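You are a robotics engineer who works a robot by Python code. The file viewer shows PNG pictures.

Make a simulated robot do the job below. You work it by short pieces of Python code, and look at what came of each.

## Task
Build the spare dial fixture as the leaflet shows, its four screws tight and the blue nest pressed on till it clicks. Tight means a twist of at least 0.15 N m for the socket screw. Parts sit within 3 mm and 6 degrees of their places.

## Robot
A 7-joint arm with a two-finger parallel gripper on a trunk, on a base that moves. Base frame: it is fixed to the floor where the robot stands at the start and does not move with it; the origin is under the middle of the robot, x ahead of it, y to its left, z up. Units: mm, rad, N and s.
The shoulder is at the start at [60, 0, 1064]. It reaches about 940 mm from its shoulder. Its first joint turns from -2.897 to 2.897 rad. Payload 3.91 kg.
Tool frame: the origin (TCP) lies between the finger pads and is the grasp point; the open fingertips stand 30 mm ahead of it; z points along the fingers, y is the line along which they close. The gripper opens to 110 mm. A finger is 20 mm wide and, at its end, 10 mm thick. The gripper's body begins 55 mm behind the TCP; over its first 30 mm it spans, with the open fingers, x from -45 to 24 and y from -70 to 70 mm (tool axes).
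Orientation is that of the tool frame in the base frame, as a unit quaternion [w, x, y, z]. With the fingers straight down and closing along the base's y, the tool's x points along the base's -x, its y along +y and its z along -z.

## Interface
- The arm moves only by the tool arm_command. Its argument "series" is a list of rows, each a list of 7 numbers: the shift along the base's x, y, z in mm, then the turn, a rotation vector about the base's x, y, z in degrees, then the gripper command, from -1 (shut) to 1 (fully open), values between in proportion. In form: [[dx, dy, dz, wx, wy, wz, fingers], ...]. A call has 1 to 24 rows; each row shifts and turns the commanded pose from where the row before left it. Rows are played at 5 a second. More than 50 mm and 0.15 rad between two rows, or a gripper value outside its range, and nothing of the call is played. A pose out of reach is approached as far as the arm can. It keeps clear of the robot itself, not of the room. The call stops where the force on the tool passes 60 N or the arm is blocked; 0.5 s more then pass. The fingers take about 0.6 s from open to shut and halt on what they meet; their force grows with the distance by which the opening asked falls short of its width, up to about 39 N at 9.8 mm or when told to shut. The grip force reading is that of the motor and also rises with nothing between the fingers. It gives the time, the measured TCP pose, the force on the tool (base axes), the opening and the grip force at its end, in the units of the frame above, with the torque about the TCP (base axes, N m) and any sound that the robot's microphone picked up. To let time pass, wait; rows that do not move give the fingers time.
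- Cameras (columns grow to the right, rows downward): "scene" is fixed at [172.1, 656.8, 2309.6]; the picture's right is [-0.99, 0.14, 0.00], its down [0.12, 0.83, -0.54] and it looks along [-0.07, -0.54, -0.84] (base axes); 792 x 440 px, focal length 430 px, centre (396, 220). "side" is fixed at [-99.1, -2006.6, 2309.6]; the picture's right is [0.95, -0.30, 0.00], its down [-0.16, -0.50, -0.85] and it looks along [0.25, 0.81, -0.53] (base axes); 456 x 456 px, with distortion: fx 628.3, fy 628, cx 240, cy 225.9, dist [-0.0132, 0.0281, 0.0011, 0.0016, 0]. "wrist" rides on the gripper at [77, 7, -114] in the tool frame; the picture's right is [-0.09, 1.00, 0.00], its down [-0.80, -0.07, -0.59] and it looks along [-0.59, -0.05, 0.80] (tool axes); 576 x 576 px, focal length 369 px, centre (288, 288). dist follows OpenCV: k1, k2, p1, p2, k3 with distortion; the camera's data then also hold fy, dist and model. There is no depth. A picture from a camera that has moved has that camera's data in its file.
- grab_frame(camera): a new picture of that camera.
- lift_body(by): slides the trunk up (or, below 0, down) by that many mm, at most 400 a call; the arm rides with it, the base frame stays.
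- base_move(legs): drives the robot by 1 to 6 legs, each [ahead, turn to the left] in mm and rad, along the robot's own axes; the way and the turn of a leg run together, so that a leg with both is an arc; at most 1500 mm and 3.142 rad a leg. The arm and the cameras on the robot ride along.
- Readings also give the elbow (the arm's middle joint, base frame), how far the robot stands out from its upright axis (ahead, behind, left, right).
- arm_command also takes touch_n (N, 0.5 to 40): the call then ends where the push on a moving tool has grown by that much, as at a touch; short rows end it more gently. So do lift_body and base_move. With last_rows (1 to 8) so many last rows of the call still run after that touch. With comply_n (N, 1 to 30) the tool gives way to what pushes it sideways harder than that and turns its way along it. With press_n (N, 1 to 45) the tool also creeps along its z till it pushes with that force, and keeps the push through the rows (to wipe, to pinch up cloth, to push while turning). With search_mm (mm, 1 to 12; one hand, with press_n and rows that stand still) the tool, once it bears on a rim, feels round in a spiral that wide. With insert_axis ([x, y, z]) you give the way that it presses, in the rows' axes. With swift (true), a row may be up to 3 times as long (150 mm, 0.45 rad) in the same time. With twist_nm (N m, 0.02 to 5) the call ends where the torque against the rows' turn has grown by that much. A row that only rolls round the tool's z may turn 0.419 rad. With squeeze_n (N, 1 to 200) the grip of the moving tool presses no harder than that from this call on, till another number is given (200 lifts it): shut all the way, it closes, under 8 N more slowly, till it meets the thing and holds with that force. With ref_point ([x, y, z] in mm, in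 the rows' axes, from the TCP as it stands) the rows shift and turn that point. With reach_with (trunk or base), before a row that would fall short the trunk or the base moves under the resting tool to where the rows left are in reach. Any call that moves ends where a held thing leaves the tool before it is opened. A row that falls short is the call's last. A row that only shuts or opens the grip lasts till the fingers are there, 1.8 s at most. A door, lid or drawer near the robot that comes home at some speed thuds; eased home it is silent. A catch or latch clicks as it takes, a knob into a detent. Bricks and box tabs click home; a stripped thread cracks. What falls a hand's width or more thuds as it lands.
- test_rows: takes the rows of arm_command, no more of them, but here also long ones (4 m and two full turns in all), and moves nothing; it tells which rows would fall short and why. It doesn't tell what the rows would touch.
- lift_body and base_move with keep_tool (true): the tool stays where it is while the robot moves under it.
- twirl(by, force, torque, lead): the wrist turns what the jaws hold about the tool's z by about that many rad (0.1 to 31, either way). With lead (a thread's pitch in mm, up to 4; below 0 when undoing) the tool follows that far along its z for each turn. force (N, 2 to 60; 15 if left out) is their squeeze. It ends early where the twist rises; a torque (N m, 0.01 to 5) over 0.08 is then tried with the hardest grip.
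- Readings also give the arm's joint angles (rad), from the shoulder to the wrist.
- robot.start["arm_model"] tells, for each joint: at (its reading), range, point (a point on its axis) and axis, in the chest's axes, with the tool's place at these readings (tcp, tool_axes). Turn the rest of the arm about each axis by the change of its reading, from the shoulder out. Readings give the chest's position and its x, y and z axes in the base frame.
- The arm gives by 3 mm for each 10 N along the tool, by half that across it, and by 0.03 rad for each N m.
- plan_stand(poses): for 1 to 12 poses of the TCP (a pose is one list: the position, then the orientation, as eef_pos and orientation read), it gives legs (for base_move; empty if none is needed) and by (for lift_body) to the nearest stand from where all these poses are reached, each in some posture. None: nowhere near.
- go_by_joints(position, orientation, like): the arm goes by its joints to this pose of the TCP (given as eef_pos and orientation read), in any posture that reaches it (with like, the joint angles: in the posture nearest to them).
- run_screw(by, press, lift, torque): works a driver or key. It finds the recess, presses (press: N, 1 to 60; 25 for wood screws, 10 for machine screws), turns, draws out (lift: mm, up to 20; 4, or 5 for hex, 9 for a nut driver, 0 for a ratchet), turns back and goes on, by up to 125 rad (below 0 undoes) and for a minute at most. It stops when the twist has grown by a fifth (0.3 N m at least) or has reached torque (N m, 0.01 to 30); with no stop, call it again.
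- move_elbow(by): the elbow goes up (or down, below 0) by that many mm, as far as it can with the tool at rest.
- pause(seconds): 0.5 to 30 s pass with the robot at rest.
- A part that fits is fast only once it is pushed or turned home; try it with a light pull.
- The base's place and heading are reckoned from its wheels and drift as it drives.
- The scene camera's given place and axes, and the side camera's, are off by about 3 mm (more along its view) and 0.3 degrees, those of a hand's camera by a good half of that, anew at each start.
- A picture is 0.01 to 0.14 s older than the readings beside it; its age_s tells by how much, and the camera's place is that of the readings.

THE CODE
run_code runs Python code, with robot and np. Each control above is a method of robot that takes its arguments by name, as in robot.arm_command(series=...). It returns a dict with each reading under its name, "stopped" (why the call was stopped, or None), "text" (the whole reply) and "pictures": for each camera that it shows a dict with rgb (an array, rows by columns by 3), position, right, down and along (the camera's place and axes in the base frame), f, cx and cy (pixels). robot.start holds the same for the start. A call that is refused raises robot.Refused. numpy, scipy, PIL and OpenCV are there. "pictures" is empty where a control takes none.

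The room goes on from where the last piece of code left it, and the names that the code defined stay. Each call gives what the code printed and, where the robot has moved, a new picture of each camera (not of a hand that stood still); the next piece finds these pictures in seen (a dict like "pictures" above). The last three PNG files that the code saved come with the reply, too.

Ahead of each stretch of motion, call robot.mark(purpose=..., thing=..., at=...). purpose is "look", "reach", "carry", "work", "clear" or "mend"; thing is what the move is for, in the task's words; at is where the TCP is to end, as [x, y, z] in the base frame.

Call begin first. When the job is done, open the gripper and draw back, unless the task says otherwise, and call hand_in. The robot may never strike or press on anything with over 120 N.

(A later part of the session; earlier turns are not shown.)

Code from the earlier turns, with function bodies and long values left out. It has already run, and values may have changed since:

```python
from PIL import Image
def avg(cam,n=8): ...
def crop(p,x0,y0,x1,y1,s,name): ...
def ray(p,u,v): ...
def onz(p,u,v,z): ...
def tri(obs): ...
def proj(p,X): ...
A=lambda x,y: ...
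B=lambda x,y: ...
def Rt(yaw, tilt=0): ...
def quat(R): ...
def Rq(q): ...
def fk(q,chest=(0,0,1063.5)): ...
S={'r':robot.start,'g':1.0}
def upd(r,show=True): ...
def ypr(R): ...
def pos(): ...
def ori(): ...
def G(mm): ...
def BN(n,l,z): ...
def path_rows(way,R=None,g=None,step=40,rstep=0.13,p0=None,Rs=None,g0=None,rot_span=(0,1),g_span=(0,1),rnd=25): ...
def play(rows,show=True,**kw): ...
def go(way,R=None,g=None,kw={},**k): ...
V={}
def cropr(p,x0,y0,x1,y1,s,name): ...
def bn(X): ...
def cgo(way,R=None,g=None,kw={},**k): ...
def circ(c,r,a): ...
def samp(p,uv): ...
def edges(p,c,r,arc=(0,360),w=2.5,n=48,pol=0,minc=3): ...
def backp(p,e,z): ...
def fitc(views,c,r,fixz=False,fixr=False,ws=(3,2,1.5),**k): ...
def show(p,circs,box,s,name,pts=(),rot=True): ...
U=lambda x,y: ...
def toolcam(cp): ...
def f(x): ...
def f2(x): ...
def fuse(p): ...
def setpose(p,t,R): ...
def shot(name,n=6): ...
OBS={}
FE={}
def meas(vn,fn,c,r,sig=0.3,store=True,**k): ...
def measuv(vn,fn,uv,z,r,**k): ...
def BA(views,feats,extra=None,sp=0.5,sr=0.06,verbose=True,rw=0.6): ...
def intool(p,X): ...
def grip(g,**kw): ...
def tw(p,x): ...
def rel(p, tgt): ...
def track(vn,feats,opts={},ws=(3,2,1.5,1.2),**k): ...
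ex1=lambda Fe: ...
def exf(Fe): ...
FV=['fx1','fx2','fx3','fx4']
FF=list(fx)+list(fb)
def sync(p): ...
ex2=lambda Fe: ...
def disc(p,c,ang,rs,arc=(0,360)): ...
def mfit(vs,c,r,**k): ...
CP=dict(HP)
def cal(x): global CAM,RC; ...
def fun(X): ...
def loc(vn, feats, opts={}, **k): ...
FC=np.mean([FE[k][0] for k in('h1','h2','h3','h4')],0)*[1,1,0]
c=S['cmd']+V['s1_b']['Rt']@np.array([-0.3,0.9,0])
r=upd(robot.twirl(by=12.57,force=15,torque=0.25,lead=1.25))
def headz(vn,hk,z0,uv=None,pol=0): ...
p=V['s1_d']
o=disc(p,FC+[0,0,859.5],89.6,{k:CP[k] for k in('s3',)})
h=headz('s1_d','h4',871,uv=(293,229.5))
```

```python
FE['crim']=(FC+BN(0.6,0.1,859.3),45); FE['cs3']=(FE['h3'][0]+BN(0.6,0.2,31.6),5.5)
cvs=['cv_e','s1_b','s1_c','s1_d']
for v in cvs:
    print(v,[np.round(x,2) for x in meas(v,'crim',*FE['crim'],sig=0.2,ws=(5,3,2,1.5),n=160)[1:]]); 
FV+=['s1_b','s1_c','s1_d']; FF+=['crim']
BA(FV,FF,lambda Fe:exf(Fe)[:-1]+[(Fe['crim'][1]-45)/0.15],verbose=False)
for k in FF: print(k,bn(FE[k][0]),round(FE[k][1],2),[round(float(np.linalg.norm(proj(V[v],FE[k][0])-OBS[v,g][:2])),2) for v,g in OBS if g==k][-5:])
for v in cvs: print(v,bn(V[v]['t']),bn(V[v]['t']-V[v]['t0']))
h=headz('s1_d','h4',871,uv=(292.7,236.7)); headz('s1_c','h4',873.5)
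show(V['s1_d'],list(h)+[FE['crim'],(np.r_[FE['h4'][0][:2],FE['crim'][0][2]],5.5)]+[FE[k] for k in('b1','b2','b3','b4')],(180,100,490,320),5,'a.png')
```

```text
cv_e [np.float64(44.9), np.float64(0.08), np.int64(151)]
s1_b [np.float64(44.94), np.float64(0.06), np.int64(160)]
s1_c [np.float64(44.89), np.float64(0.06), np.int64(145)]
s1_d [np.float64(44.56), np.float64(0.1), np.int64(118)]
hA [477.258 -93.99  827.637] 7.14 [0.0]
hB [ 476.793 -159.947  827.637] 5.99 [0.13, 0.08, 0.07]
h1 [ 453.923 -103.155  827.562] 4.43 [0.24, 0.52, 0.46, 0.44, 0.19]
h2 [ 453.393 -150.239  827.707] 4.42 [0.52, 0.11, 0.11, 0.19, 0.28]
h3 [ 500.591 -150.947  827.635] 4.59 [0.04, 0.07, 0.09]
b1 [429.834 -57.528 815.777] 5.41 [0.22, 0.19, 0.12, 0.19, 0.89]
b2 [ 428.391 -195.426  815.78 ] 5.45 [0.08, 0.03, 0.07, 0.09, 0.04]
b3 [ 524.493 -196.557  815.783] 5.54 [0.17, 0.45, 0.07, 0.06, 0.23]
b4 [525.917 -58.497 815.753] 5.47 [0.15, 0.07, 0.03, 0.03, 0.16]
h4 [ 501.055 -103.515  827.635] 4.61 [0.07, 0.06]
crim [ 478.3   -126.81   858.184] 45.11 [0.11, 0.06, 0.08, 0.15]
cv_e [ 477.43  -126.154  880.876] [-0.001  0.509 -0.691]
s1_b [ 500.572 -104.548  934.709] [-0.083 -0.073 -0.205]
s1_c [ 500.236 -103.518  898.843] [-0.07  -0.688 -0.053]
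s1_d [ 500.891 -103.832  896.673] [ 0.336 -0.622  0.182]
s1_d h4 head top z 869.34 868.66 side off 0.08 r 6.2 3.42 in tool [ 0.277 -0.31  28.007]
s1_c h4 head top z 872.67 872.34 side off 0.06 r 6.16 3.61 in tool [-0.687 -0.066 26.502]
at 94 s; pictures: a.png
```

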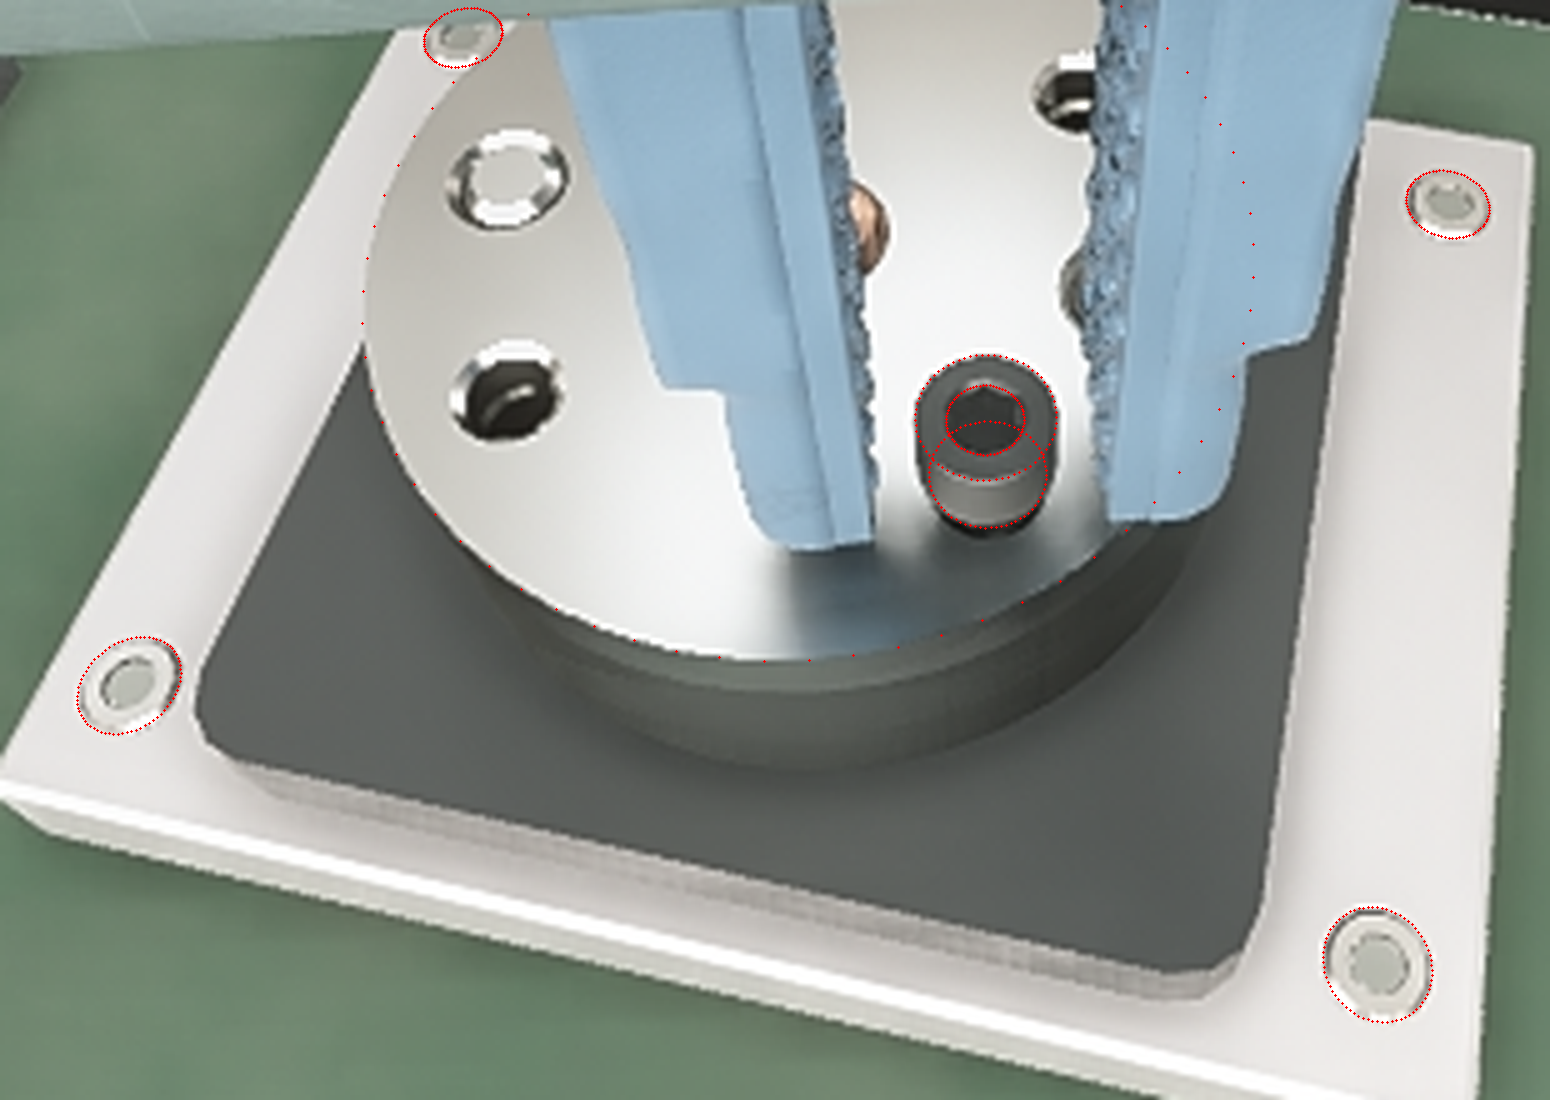

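```python
sync(V['s1_d'])
cgo(S['cmd']+[0,0,-3.0])
r=upd(robot.twirl(by=26,force=15,torque=0.25,lead=1.25)); print(r['text'])
S['g']=G(r['finger_gap']); S['cmd']=pos(); S['cR']=ori()
p=shot('s1_e')
show(p,[FE[k] for k in('b1','b2','b3','b4','crim')]+[(np.r_[FE['h4'][0][:2],866.5],6.2)],(0,0,576,330),2.8,'a.png')
```

```text
t 95.0 pos [503.0, 95.3, 893.0] ypr [-140.85   -0.08    0.22] F [0.6, 0.3, -0.4] T [0.0, 0.01, 0.02] gap 18.9 gf 0.1 stop None {"joints allow a turn about the tool's z of": [1.396, -6.283]}
   read-cmd [ 0.139  1.472 -0.673] bn [ 501.578 -102.522  893.   ]
t 141.0 pos [502.8, 95.3, 889.9] ypr [-106.01   -0.37   -0.28] F [0.2, -0.2, -0.5] T [0.0, 0.02, 0.0] gap 23.0 gf 0.1 stop the force on the tool passed its limit at 91 N (the readings are from after the stop); the commanded pose is now the measured one {'mean force': [-0.35, 0.1, 2.65], 'stops so far': '1, the hardest at 91 N', 'fingers rolled': 18.012, 'strokes': 8}
t: 141.0
eef_pos: [502.8, 95.3, 889.9]
orientation: [0.0, 0.799, 0.602, -0.004]
force: [0.2, -0.2, -0.5]
mean force: [-0.35, 0.1, 2.65]
torque: [0.0, 0.02, 0.0]
finger_gap: 23.0
gripper_force: 0.1
joint angles: [-0.705, 0.492, -0.529, 2.244, 0.496, 0.524, 1.644]
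elbow: [304.5, 117.7, 1381.7]
trunk travel left (down, up): [-509.0, 101.0]
robot x, y, heading: [74.7, 2.9, 0.006]
stands out: [492.0, 250.0, 258.0, 258.0]
chest position: [71.9, -0.4, 1063.5]
chest axes: [[1.0, 0.0006, 0.0001], [-0.0006, 1.0, -0.0001], [-0.0001, 0.0001, 1.0]]
stops so far: 1, the hardest at 91 N
stopped: the force on the tool passed its limit at 91 N (the readings are from after the stop); the commanded pose is now the measured one
fingers rolled: 18.012
strokes: 8
s1_e fused [ 501.049 -103.22   890.439] [-106.14   -0.29   -0.28] src-cmd [[0.0, 0.0, 0.0], [0.0, -1.1, 0.6], [-1.1, -1.2, 1.0]] [[-106.01, -0.37, -0.28], [-106.25, -0.18, -0.29], [-106.16, -0.32, -0.29]] q [-0.705, 0.492, -0.529, 2.244, 0.496, 0.524, 1.644]
at 141 s; hardest force stop 91 N; pictures: scene, wrist, side, a.png
```

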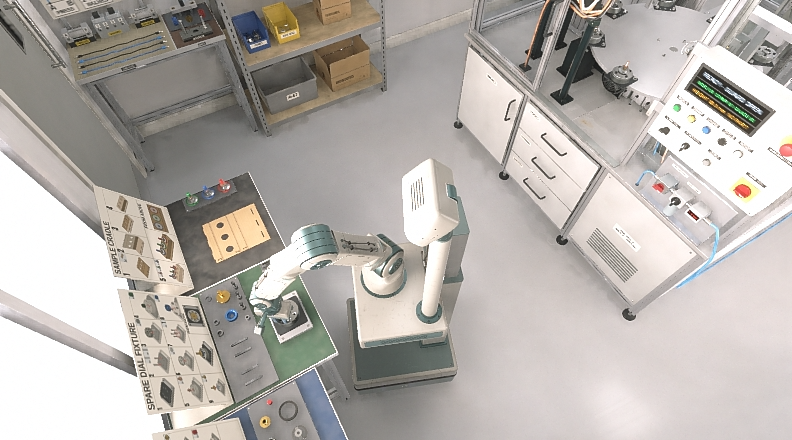

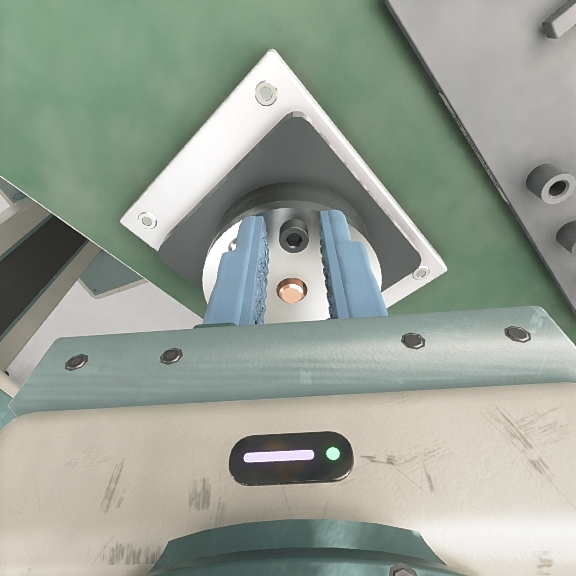

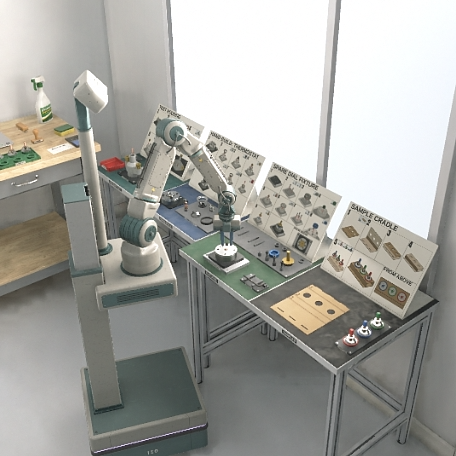

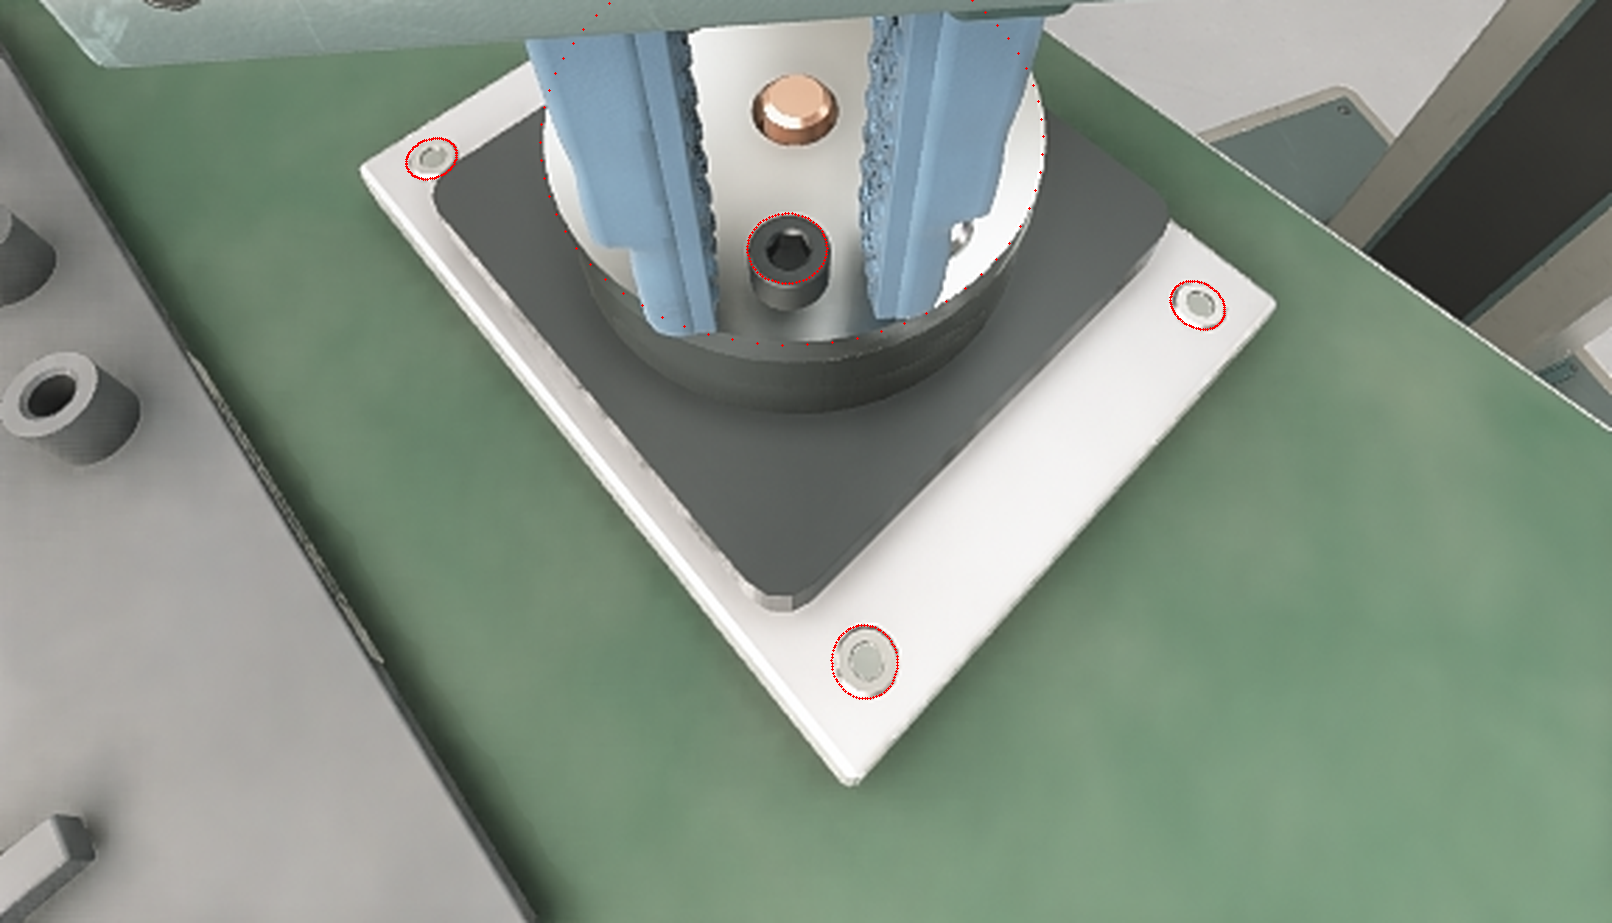

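```python
p=V['s1_e']; loc('s1_e',['b1','b3','b4'],pol=1)
h=headz('s1_e','h4',866.5)
cr=mfit([p],np.r_[FE['crim'][0][:2],858.6],45,fixz=True,fixr=True,n=160); print(bn(cr[0]-FC))
hb=mfit([p],FC+[0,0,827.2],45,fixz=True,fixr=True,arc=(10,90),n=80)
show(p,list(h)+[cr,hb,(np.r_[FE['h4'][0][:2],858.6],6.5)],(190,170,400,320),7,'a.png')
sd2=avg('side'); crop(sd2,195,215,265,285,14,'b.png')
```

```text
s1_e loc [ 501.322 -103.375  890.607] d [ 0.273 -0.155  0.168] res [ 0.01 -0.01  0.02  0.1   0.02 -0.06]
s1_e h4 head top z 865.96 865.3 side off 0.19 r 6.41 3.29 in tool [-0.157  0.183 25.304]
[ 477.924 -127.044  858.6  ] 45 0.14 [131]
[  0.75    0.032 858.6  ]
[ 477.289 -126.886  827.2  ] 45 0.05 [76]
at 141 s; pictures: a.png, b.png
```

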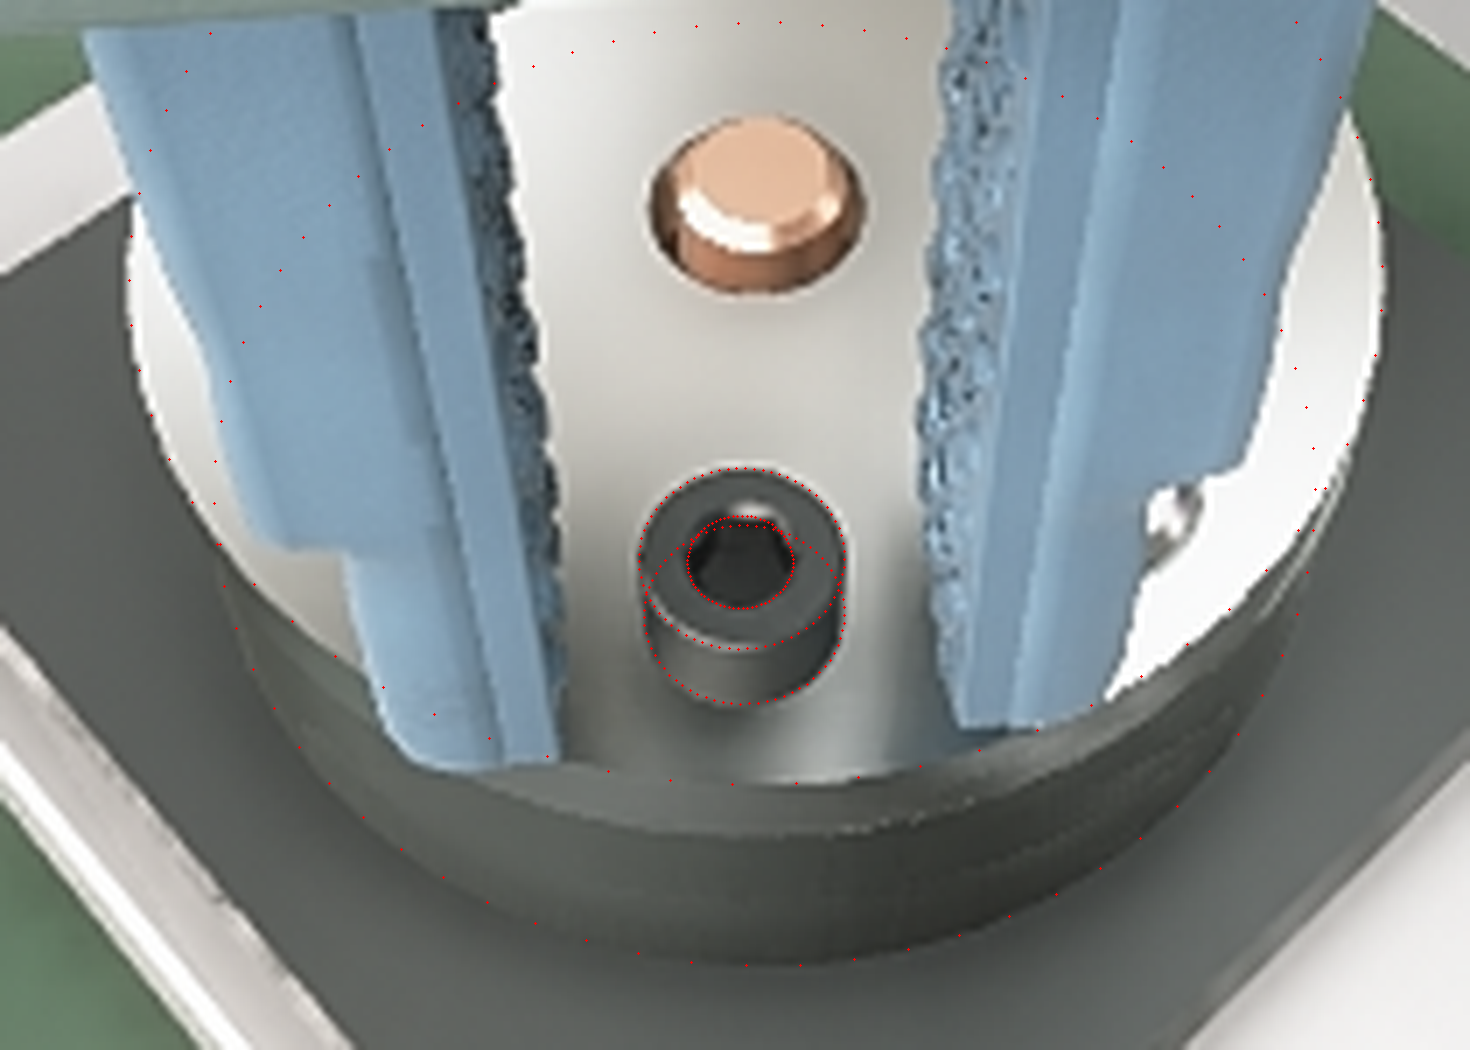

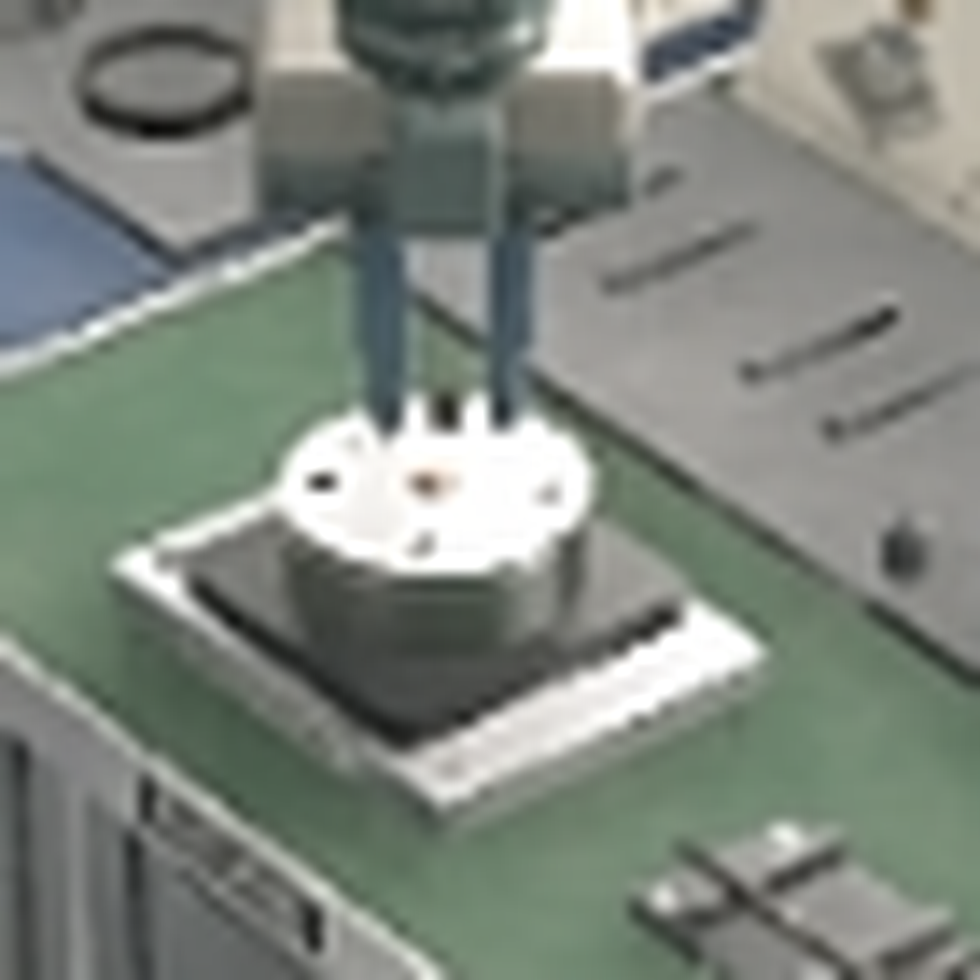

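```python
sync(V['s1_e'])
cgo(S['cmd']+[0,0,1.0],g=G(17))
r=grip(-1,squeeze_n=6)
r=play([[0,0,0,0,0,0,-1]]*2,squeeze_n=200); print(r['text'])
```

```text
t 141.7 pos [503.6, 95.1, 890.6] ypr [-106.01   -0.37   -0.28] F [0.7, 0.0, 0.7] T [0.01, 0.01, 0.0] gap 16.8 gf 0.1 stop None {"joints allow a turn about the tool's z of": [1.92, -6.109], 'stops so far': '1, the hardest at 91 N'}
   read-cmd [ 0.513  0.686 -1.007] bn [ 502.057 -102.935  890.6  ]
t 142.5 pos [503.5, 95.2, 890.5] ypr [-106.01   -0.37   -0.28] F [0.1, -0.5, -1.5] T [0.02, -0.01, -0.02] gap 12.8 gf 6.7 stop None {'mean force': [0.03, -0.23, 0.16], "joints allow a turn about the tool's z of": [1.92, -6.109], 'stops so far': '1, the hardest at 91 N'}
t 143.0 pos [503.5, 95.2, 890.5] ypr [-106.01   -0.37   -0.28] F [0.3, 0.0, 0.8] T [-0.02, -0.02, 0.04] gap 12.0 gf 35.6 stop None {'mean force': [-0.16, -0.12, 0.34], "joints allow a turn about the tool's z of": [1.92, -6.109], 'stops so far': '1, the hardest at 91 N'}
t: 143.0
eef_pos: [503.5, 95.2, 890.5]
orientation: [0.0, 0.799, 0.602, -0.004]
force: [0.3, 0.0, 0.8]
mean force: [-0.16, -0.12, 0.34]
torque: [-0.02, -0.02, 0.04]
finger_gap: 12.0
gripper_force: 35.6
joint angles: [-0.705, 0.49, -0.531, 2.246, 0.492, 0.525, 1.644]
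elbow: [304.4, 117.5, 1384.8]
joints allow a turn about the tool's z of: [1.92, -6.109]
trunk travel left (down, up): [-509.0, 101.0]
robot x, y, heading: [74.7, 2.9, 0.006]
stands out: [492.0, 250.0, 258.0, 258.0]
chest position: [71.9, -0.4, 1063.5]
chest axes: [[1.0, 0.0007, 0.0], [-0.0007, 1.0, -0.0001], [0.0, 0.0001, 1.0]]
stops so far: 1, the hardest at 91 N
at 143 s; pictures: scene, wrist, side
```

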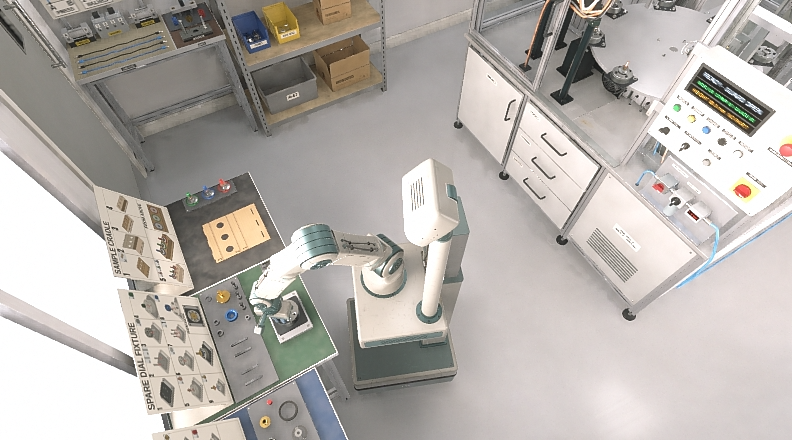

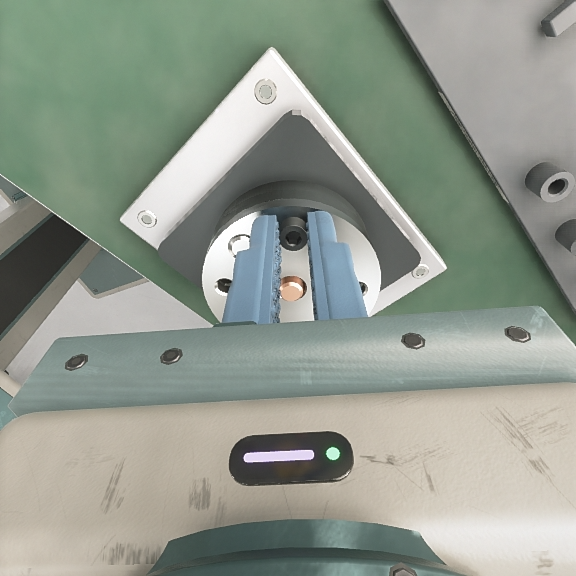

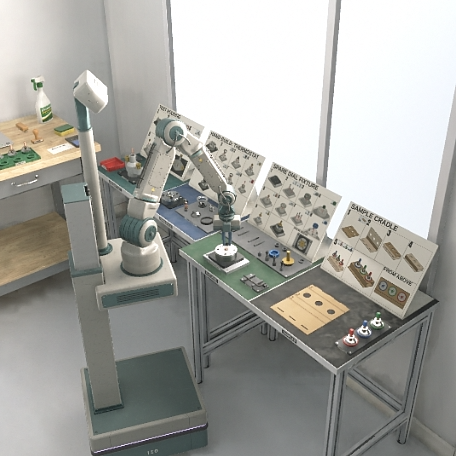

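```python
p0=shot('s1_f')
r=play([[0,0,0,0,0,-2.0,-1]]*20,twist_nm=0.22); print(r['text'])
S['cmd']=pos(); S['cR']=ori()
p=shot('s1_g')
im=Image.new('RGB',(1440,840)); im.paste(crop(p0,263,200,323,270,12,'a.png'),(0,0)); im.paste(crop(p,263,200,323,270,12,'a.png'),(720,0)); im.save('a.png')
```

```text
s1_f fused [ 500.543 -103.55   890.995] [-106.1    -0.32   -0.32] src-cmd [[0.7, 0.6, -1.1], [-1.0, -1.1, -0.6], [-2.0, -0.0, -0.1]] [[-106.01, -0.37, -0.28], [-106.18, -0.29, -0.33], [-106.11, -0.31, -0.34]] q [-0.705, 0.49, -0.531, 2.246, 0.492, 0.525, 1.644]
t 148.9 pos [503.8, 95.6, 890.5] ypr [-145.7    -0.23   -0.43] F [0.2, -0.3, -0.7] T [0.03, 0.01, 0.03] gap 11.4 gf 33.1 stop None {"joints allow a turn about the tool's z of": [1.222, -6.283], 'stops so far': '1, the hardest at 91 N'}
t: 148.9
eef_pos: [503.8, 95.6, 890.5]
orientation: [-0.003, 0.956, 0.295, -0.003]
force: [0.2, -0.3, -0.7]
torque: [0.03, 0.01, 0.03]
finger_gap: 11.4
gripper_force: 33.1
joint angles: [-0.838, 0.538, -0.695, 2.244, 0.658, 0.578, 2.185]
elbow: [297.3, 147.2, 1375.6]
joints allow a turn about the tool's z of: [1.222, -6.283]
trunk travel left (down, up): [-509.0, 101.0]
robot x, y, heading: [74.7, 2.9, 0.006]
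stands out: [527.0, 250.0, 258.0, 258.0]
chest position: [72.1, -0.4, 1063.4]
chest axes: [[1.0, 0.0006, -0.0002], [-0.0006, 1.0, -0.0001], [0.0002, 0.0001, 1.0]]
stops so far: 1, the hardest at 91 N
s1_g fused [ 500.945 -102.69   891.112] [-145.82   -0.29   -0.46] src-cmd [[0.0, 0.0, 0.0], [-1.3, -1.1, 0.4], [-3.2, 0.7, 1.4]] [[-145.7, -0.23, -0.43], [-145.86, -0.3, -0.51], [-145.89, -0.35, -0.45]] q [-0.838, 0.538, -0.695, 2.244, 0.658, 0.578, 2.185]
at 149 s; pictures: scene, wrist, side, a.png
```

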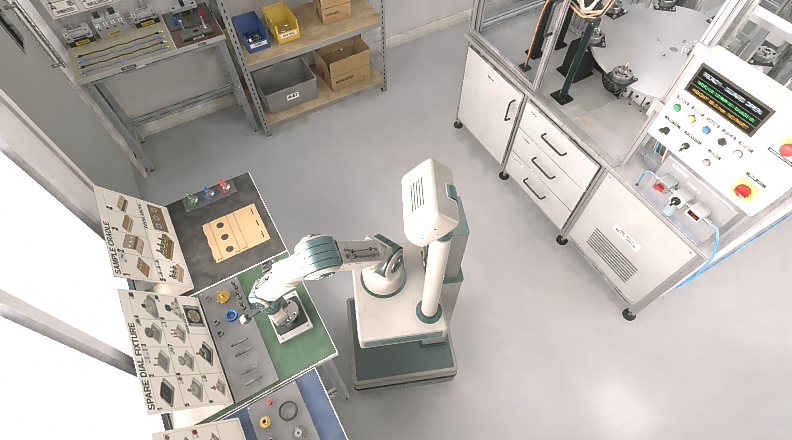

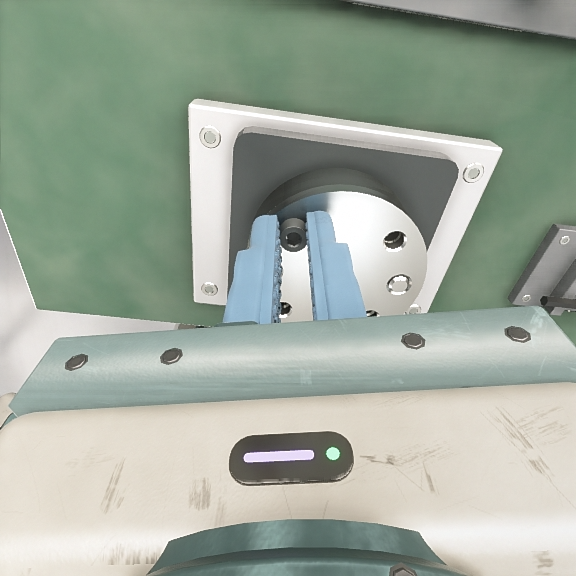

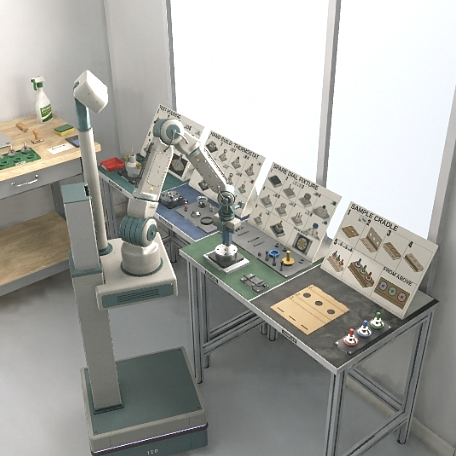

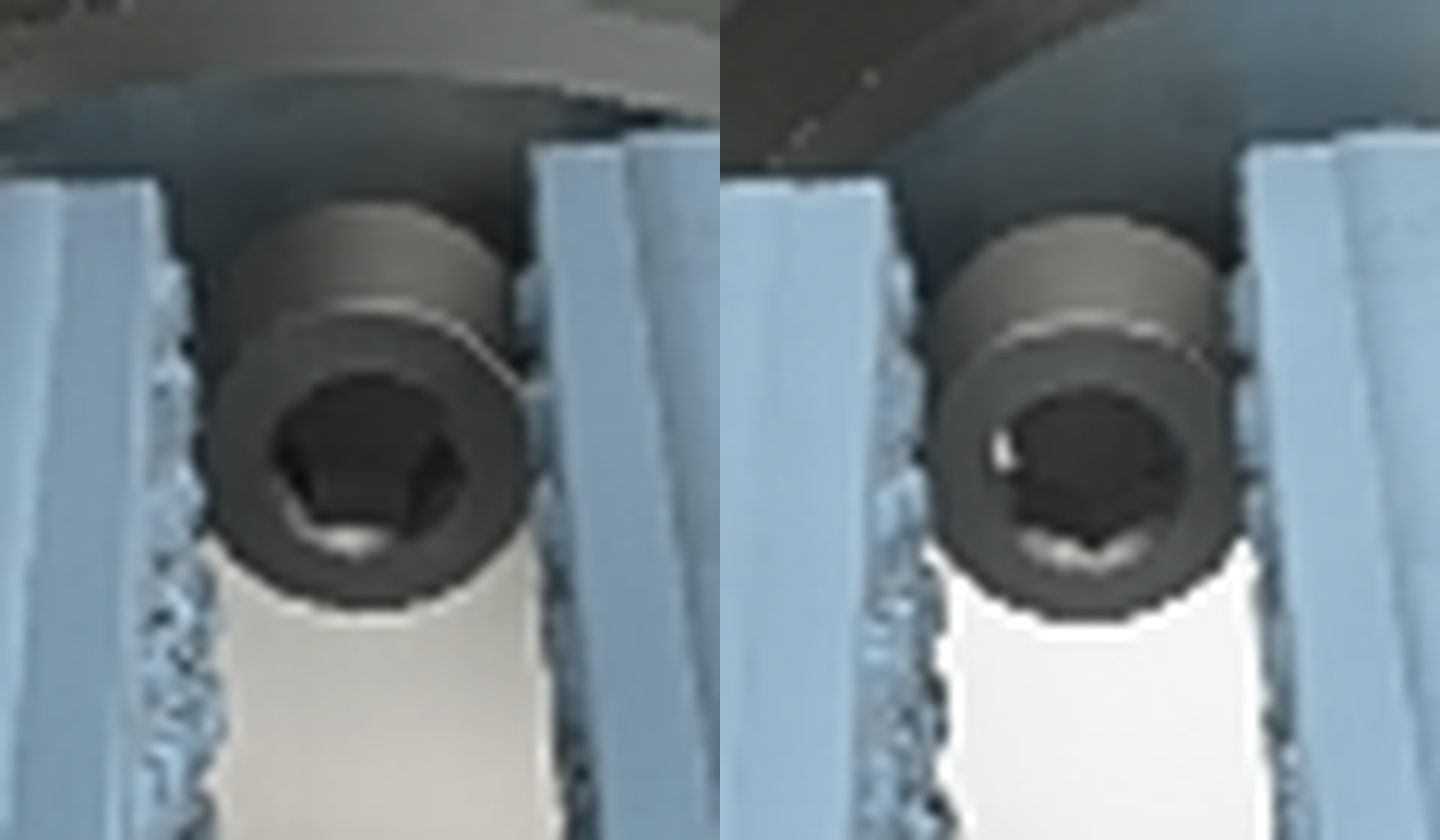

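```python
grip(G(7.5)); grip(-1)
r=play([[0,0,0,0,0,-2.5,-1]]*10,twist_nm=0.17); print(r['text'])
S['cmd']=pos(); S['cR']=ori()
p0=p; p=shot('s1_h')
def pair(p0,p):
    im=Image.new('RGB',(1440,840)); im.paste(crop(p0,263,200,323,270,12,'a.png'),(0,0)); im.paste(crop(p,263,200,323,270,12,'a.png'),(720,0)); im.save('a.png')
pair(p0,p)
```

```text
t 149.5 pos [503.8, 95.6, 890.5] ypr [-146.17   -0.48   -0.39] F [0.3, -1.0, -0.2] T [-0.01, 0.02, 0.0] gap 12.0 gf 17.3 stop None {'mean force': [-0.2, -0.88, -0.19], "joints allow a turn about the tool's z of": [1.222, -6.283], 'stops so far': '1, the hardest at 91 N'}
t 150.1 pos [503.3, 93.5, 890.9] ypr [-146.17   -0.48   -0.39] F [0.5, -0.1, -1.2] T [-0.04, -0.08, 0.04] gap 11.5 gf 38.7 stop None {'mean force': [0.01, -0.68, -0.44], "joints allow a turn about the tool's z of": [1.222, -6.283], 'stops so far': '1, the hardest at 91 N'}
t 153.7 pos [503.6, 93.5, 891.1] ypr [-162.64   -0.21   -0.15] F [-0.3, -0.3, 0.2] T [-0.04, -0.03, -0.04] gap 12.0 gf 39.5 stop stopped in row 8: the torque grew by the amount asked; the commanded pose is now the measured one {"joints allow a turn about the tool's z of": [1.047, -6.283], 'stops so far': '1, the hardest at 91 N', 'stopped in row 8': 'the torque grew by the amount asked; the commanded pose is now the measured one'}
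t: 153.7
eef_pos: [503.6, 93.5, 891.1]
orientation: [-0.001, 0.989, 0.151, -0.002]
force: [-0.3, -0.3, 0.2]
torque: [-0.04, -0.03, -0.04]
finger_gap: 12.0
gripper_force: 39.5
joint angles: [-0.895, 0.564, -0.764, 2.246, 0.723, 0.599, 2.419]
elbow: [294.7, 161.0, 1372.1]
joints allow a turn about the tool's z of: [1.047, -6.283]
trunk travel left (down, up): [-509.0, 101.0]
robot x, y, heading: [74.7, 2.9, 0.006]
stands out: [533.0, 250.0, 258.0, 258.0]
chest position: [72.0, -0.5, 1063.5]
chest axes: [[1.0, 0.0007, -0.0001], [-0.0007, 1.0, -0.0001], [0.0001, 0.0001, 1.0]]
stops so far: 1, the hardest at 91 N
stopped in row 8: the torque grew by the amount asked; the commanded pose is now the measured one
s1_h fused [ 501.009 -103.291  891.357] [-162.57   -0.24   -0.21] src-cmd [[0.0, 0.0, 0.0], [-0.5, 0.7, -0.5], [-0.8, 2.6, 1.3]] [[-162.64, -0.21, -0.15], [-162.53, -0.3, -0.23], [-162.53, -0.2, -0.24]] q [-0.895, 0.564, -0.764, 2.246, 0.723, 0.599, 2.419]
at 154 s; pictures: scene, wrist, side, a.png
```

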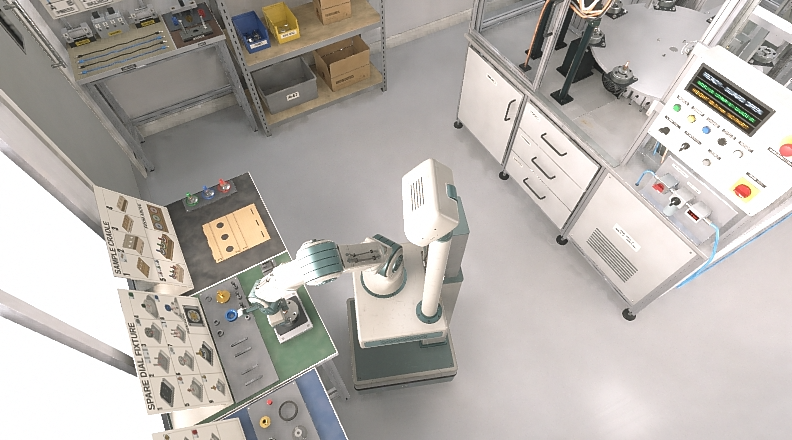

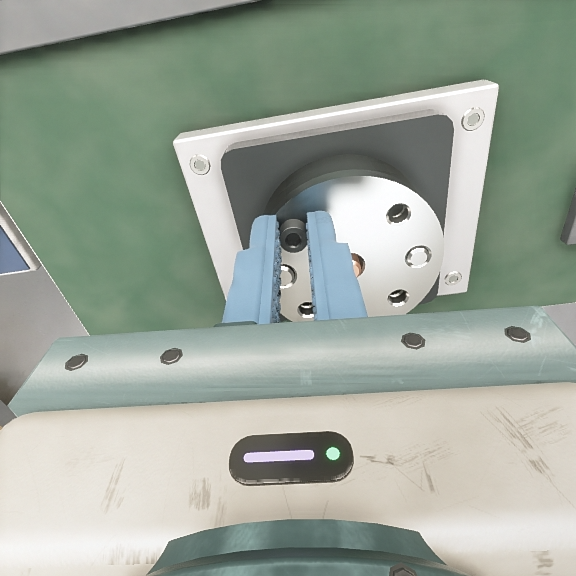

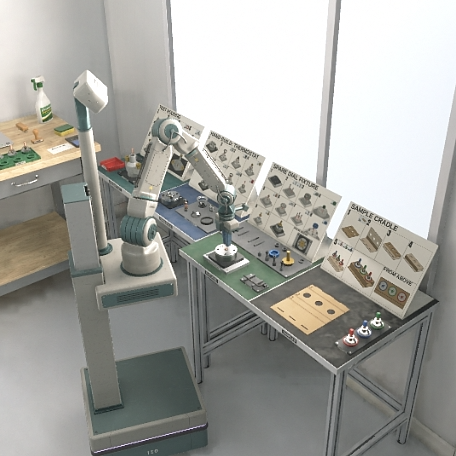

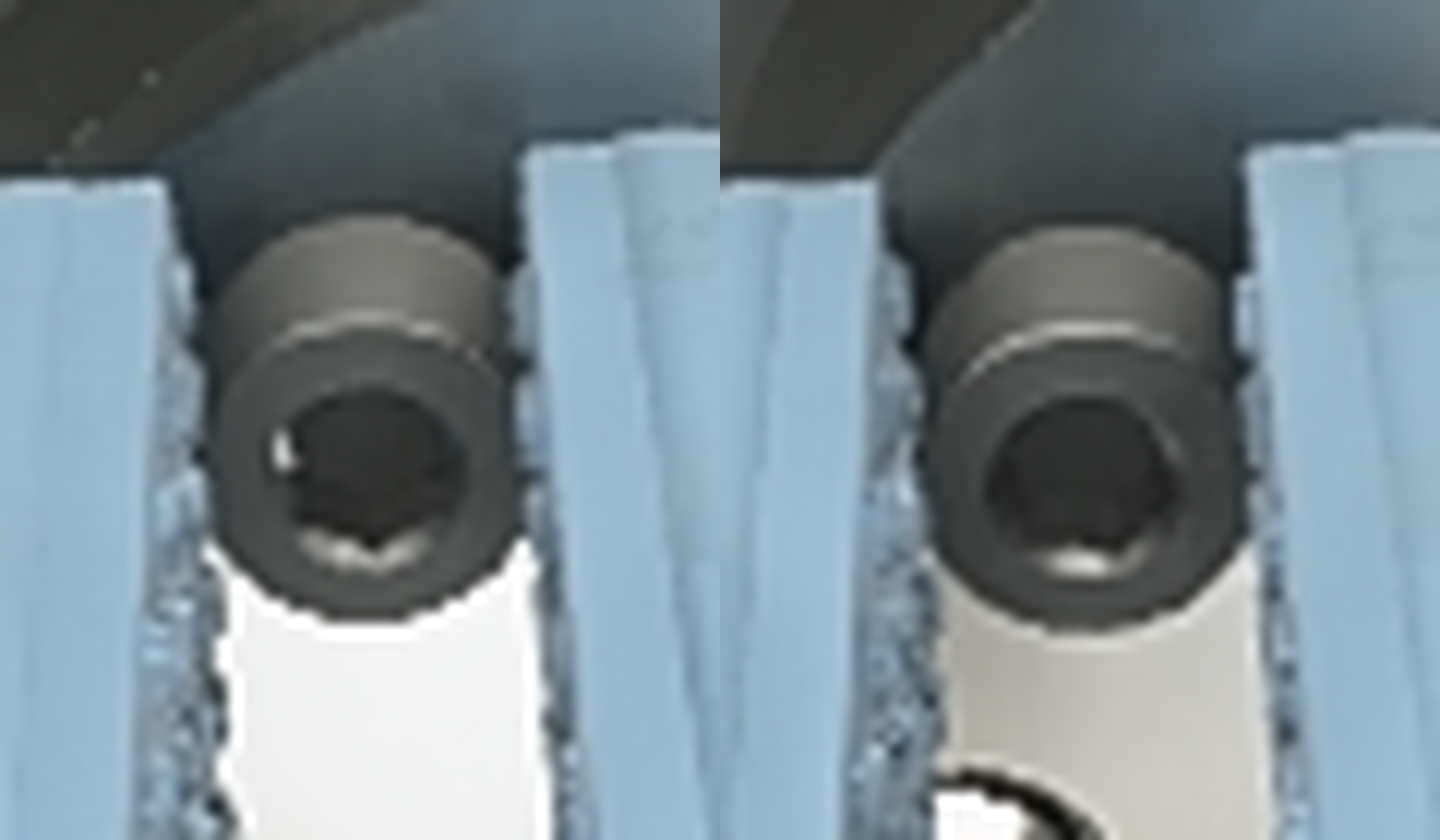

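```python
r=play([[0,0,0,0,0,-a,-1] for a in (4,6,6,6,6,6)],twist_nm=0.25); print(r['text'])
S['cmd']=pos(); S['cR']=ori()
p0=p; p=shot('s1_i'); pair(p0,p)
```

```text
t 155.6 pos [503.1, 93.3, 891.2] ypr [163.45   0.11  -0.02] F [0.8, -3.0, 0.5] T [-0.05, -0.03, 0.1] gap 11.6 gf 39.3 stop None {"joints allow a turn about the tool's z of": [0.349, -6.283], 'stops so far': '1, the hardest at 91 N'}
t: 155.6
eef_pos: [503.1, 93.3, 891.2]
orientation: [0.0, 0.99, -0.144, 0.001]
force: [0.8, -3.0, 0.5]
torque: [-0.05, -0.03, 0.1]
finger_gap: 11.6
gripper_force: 39.3
joint angles: [-1.019, 0.639, -0.923, 2.25, 0.876, 0.668, 2.882]
elbow: [286.4, 196.8, 1354.4]
joints allow a turn about the tool's z of: [0.349, -6.283]
trunk travel left (down, up): [-509.0, 101.0]
robot x, y, heading: [74.7, 2.9, 0.006]
stands out: [530.0, 250.0, 269.0, 258.0]
chest position: [73.0, -0.6, 1063.3]
chest axes: [[1.0, 0.0004, -0.0001], [-0.0004, 1.0, 0.0001], [0.0001, -0.0001, 1.0]]
stops so far: 1, the hardest at 91 N
s1_i fused [ 501.021 -103.595  890.762] [163.37   0.06  -0.06] src-cmd [[0.0, 0.0, 0.0], [1.2, 0.2, -0.9], [-0.9, 2.3, -0.5]] [[163.45, 0.11, -0.02], [163.34, 0.09, -0.07], [163.32, -0.02, -0.09]] q [-1.019, 0.639, -0.923, 2.25, 0.876, 0.668, 2.882]
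at 156 s; pictures: scene, wrist, side, a.png
```

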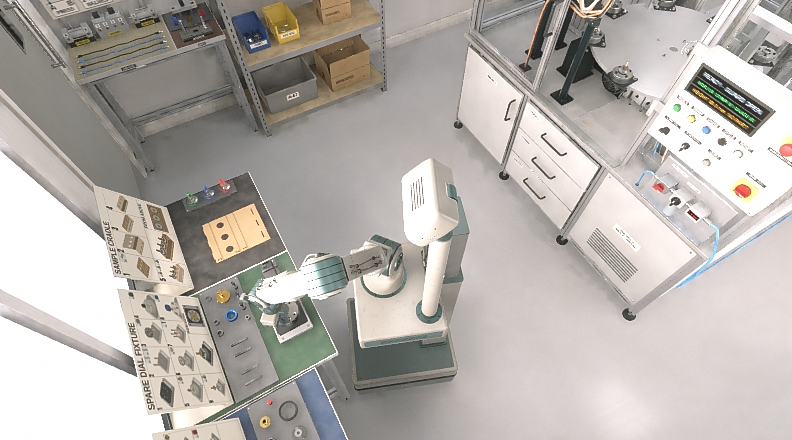

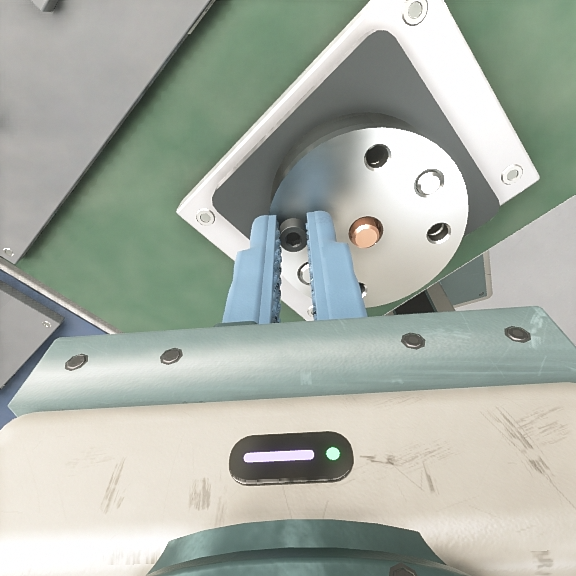

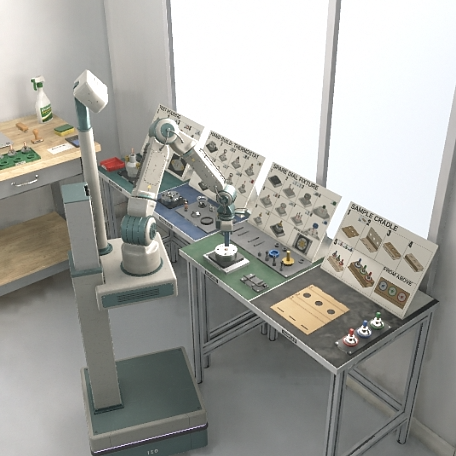

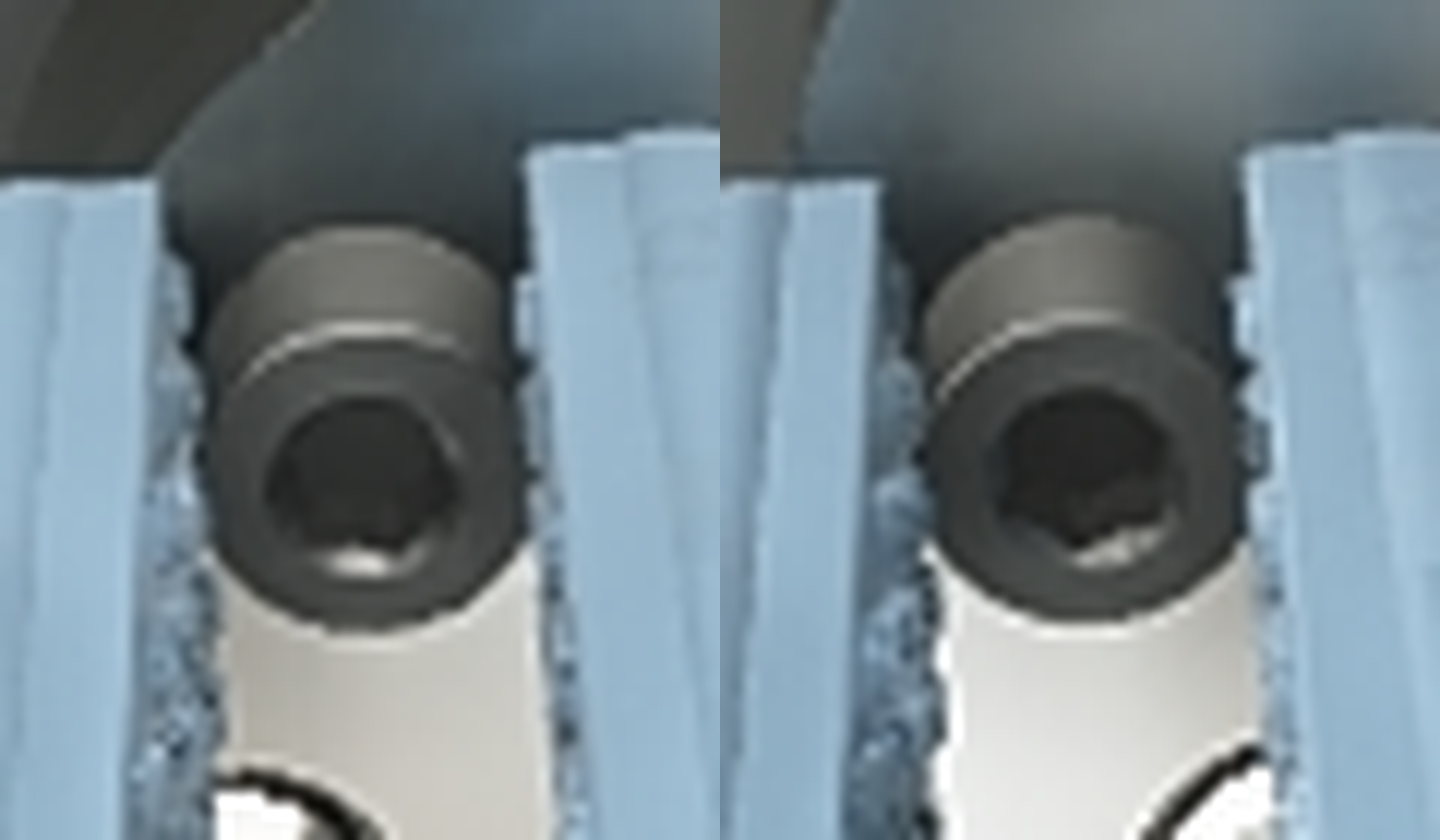

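```python
dx=ori()[:,0]*[1,1,0]
r=play([[*(dx*0.75),0,0,0,-1]]*8,touch_n=33); print(r['text'])
p0=p; p=shot('s1_j'); pair(p0,p)
for v in('s1_i','s1_j'):
    loc(v,['b2','b4'],pol=1); headz(v,'h4',866.3); mfit([V[v]],np.r_[FE['crim'][0][:2],858.6],45,fixz=True,fixr=True,n=160)
```

```text
t 157.3 pos [503.5, 93.2, 891.2] ypr [163.2   -0.81   0.  ] F [-11.6, 0.6, 0.8] T [-0.02, 0.26, 0.0] gap 11.5 gf 39.1 stop None {"joints allow a turn about the tool's z of": [0.349, -6.283], 'stops so far': '1, the hardest at 91 N'}
t: 157.3
eef_pos: [503.5, 93.2, 891.2]
orientation: [-0.001, 0.989, -0.146, -0.007]
force: [-11.6, 0.6, 0.8]
torque: [-0.02, 0.26, 0.0]
finger_gap: 11.5
gripper_force: 39.1
joint angles: [-1.042, 0.675, -0.97, 2.238, 0.909, 0.719, 2.85]
elbow: [286.2, 205.4, 1349.1]
joints allow a turn about the tool's z of: [0.349, -6.283]
trunk travel left (down, up): [-509.0, 101.0]
robot x, y, heading: [74.6, 2.9, 0.008]
stands out: [532.0, 250.0, 282.0, 258.0]
chest position: [72.3, -0.3, 1064.6]
chest axes: [[1.0, 0.0011, 0.0011], [-0.0011, 1.0, -0.0002], [-0.0011, 0.0002, 1.0]]
stops so far: 1, the hardest at 91 N
s1_j fused [ 500.998 -104.12   891.473] [163.26  -0.8    0.04] src-cmd [[0.3, -0.2, 0.0], [1.2, -1.3, 0.5], [-1.3, 2.4, 0.3]] [[163.2, -0.81, 0.0], [163.23, -0.77, 0.09], [163.33, -0.82, 0.04]] q [-1.042, 0.675, -0.97, 2.238, 0.909, 0.719, 2.85]
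s1_i loc [ 501.109 -103.751  891.289] d [ 0.088 -0.156  0.527] res [ 0.11 -0.06 -0.11  0.1 ]
s1_i h4 head top z 865.98 865.06 side off 0.02 r 6.2 3.23 in tool [-0.218 -0.148 26.23 ]
[ 477.971 -127.276  858.6  ] 45 0.09 [145]
s1_j loc [ 501.633 -104.106  891.429] d [ 0.635  0.014 -0.045] res [ 0.   -0.05 -0.09 -0.01]
s1_j h4 head top z 865.8 865.01 side off 0.17 r 6.21 3.28 in tool [-0.445 -0.276 26.428]
[ 478.015 -127.341  858.6  ] 45 0.07 [146]
at 157 s; pictures: scene, wrist, side, a.png
```

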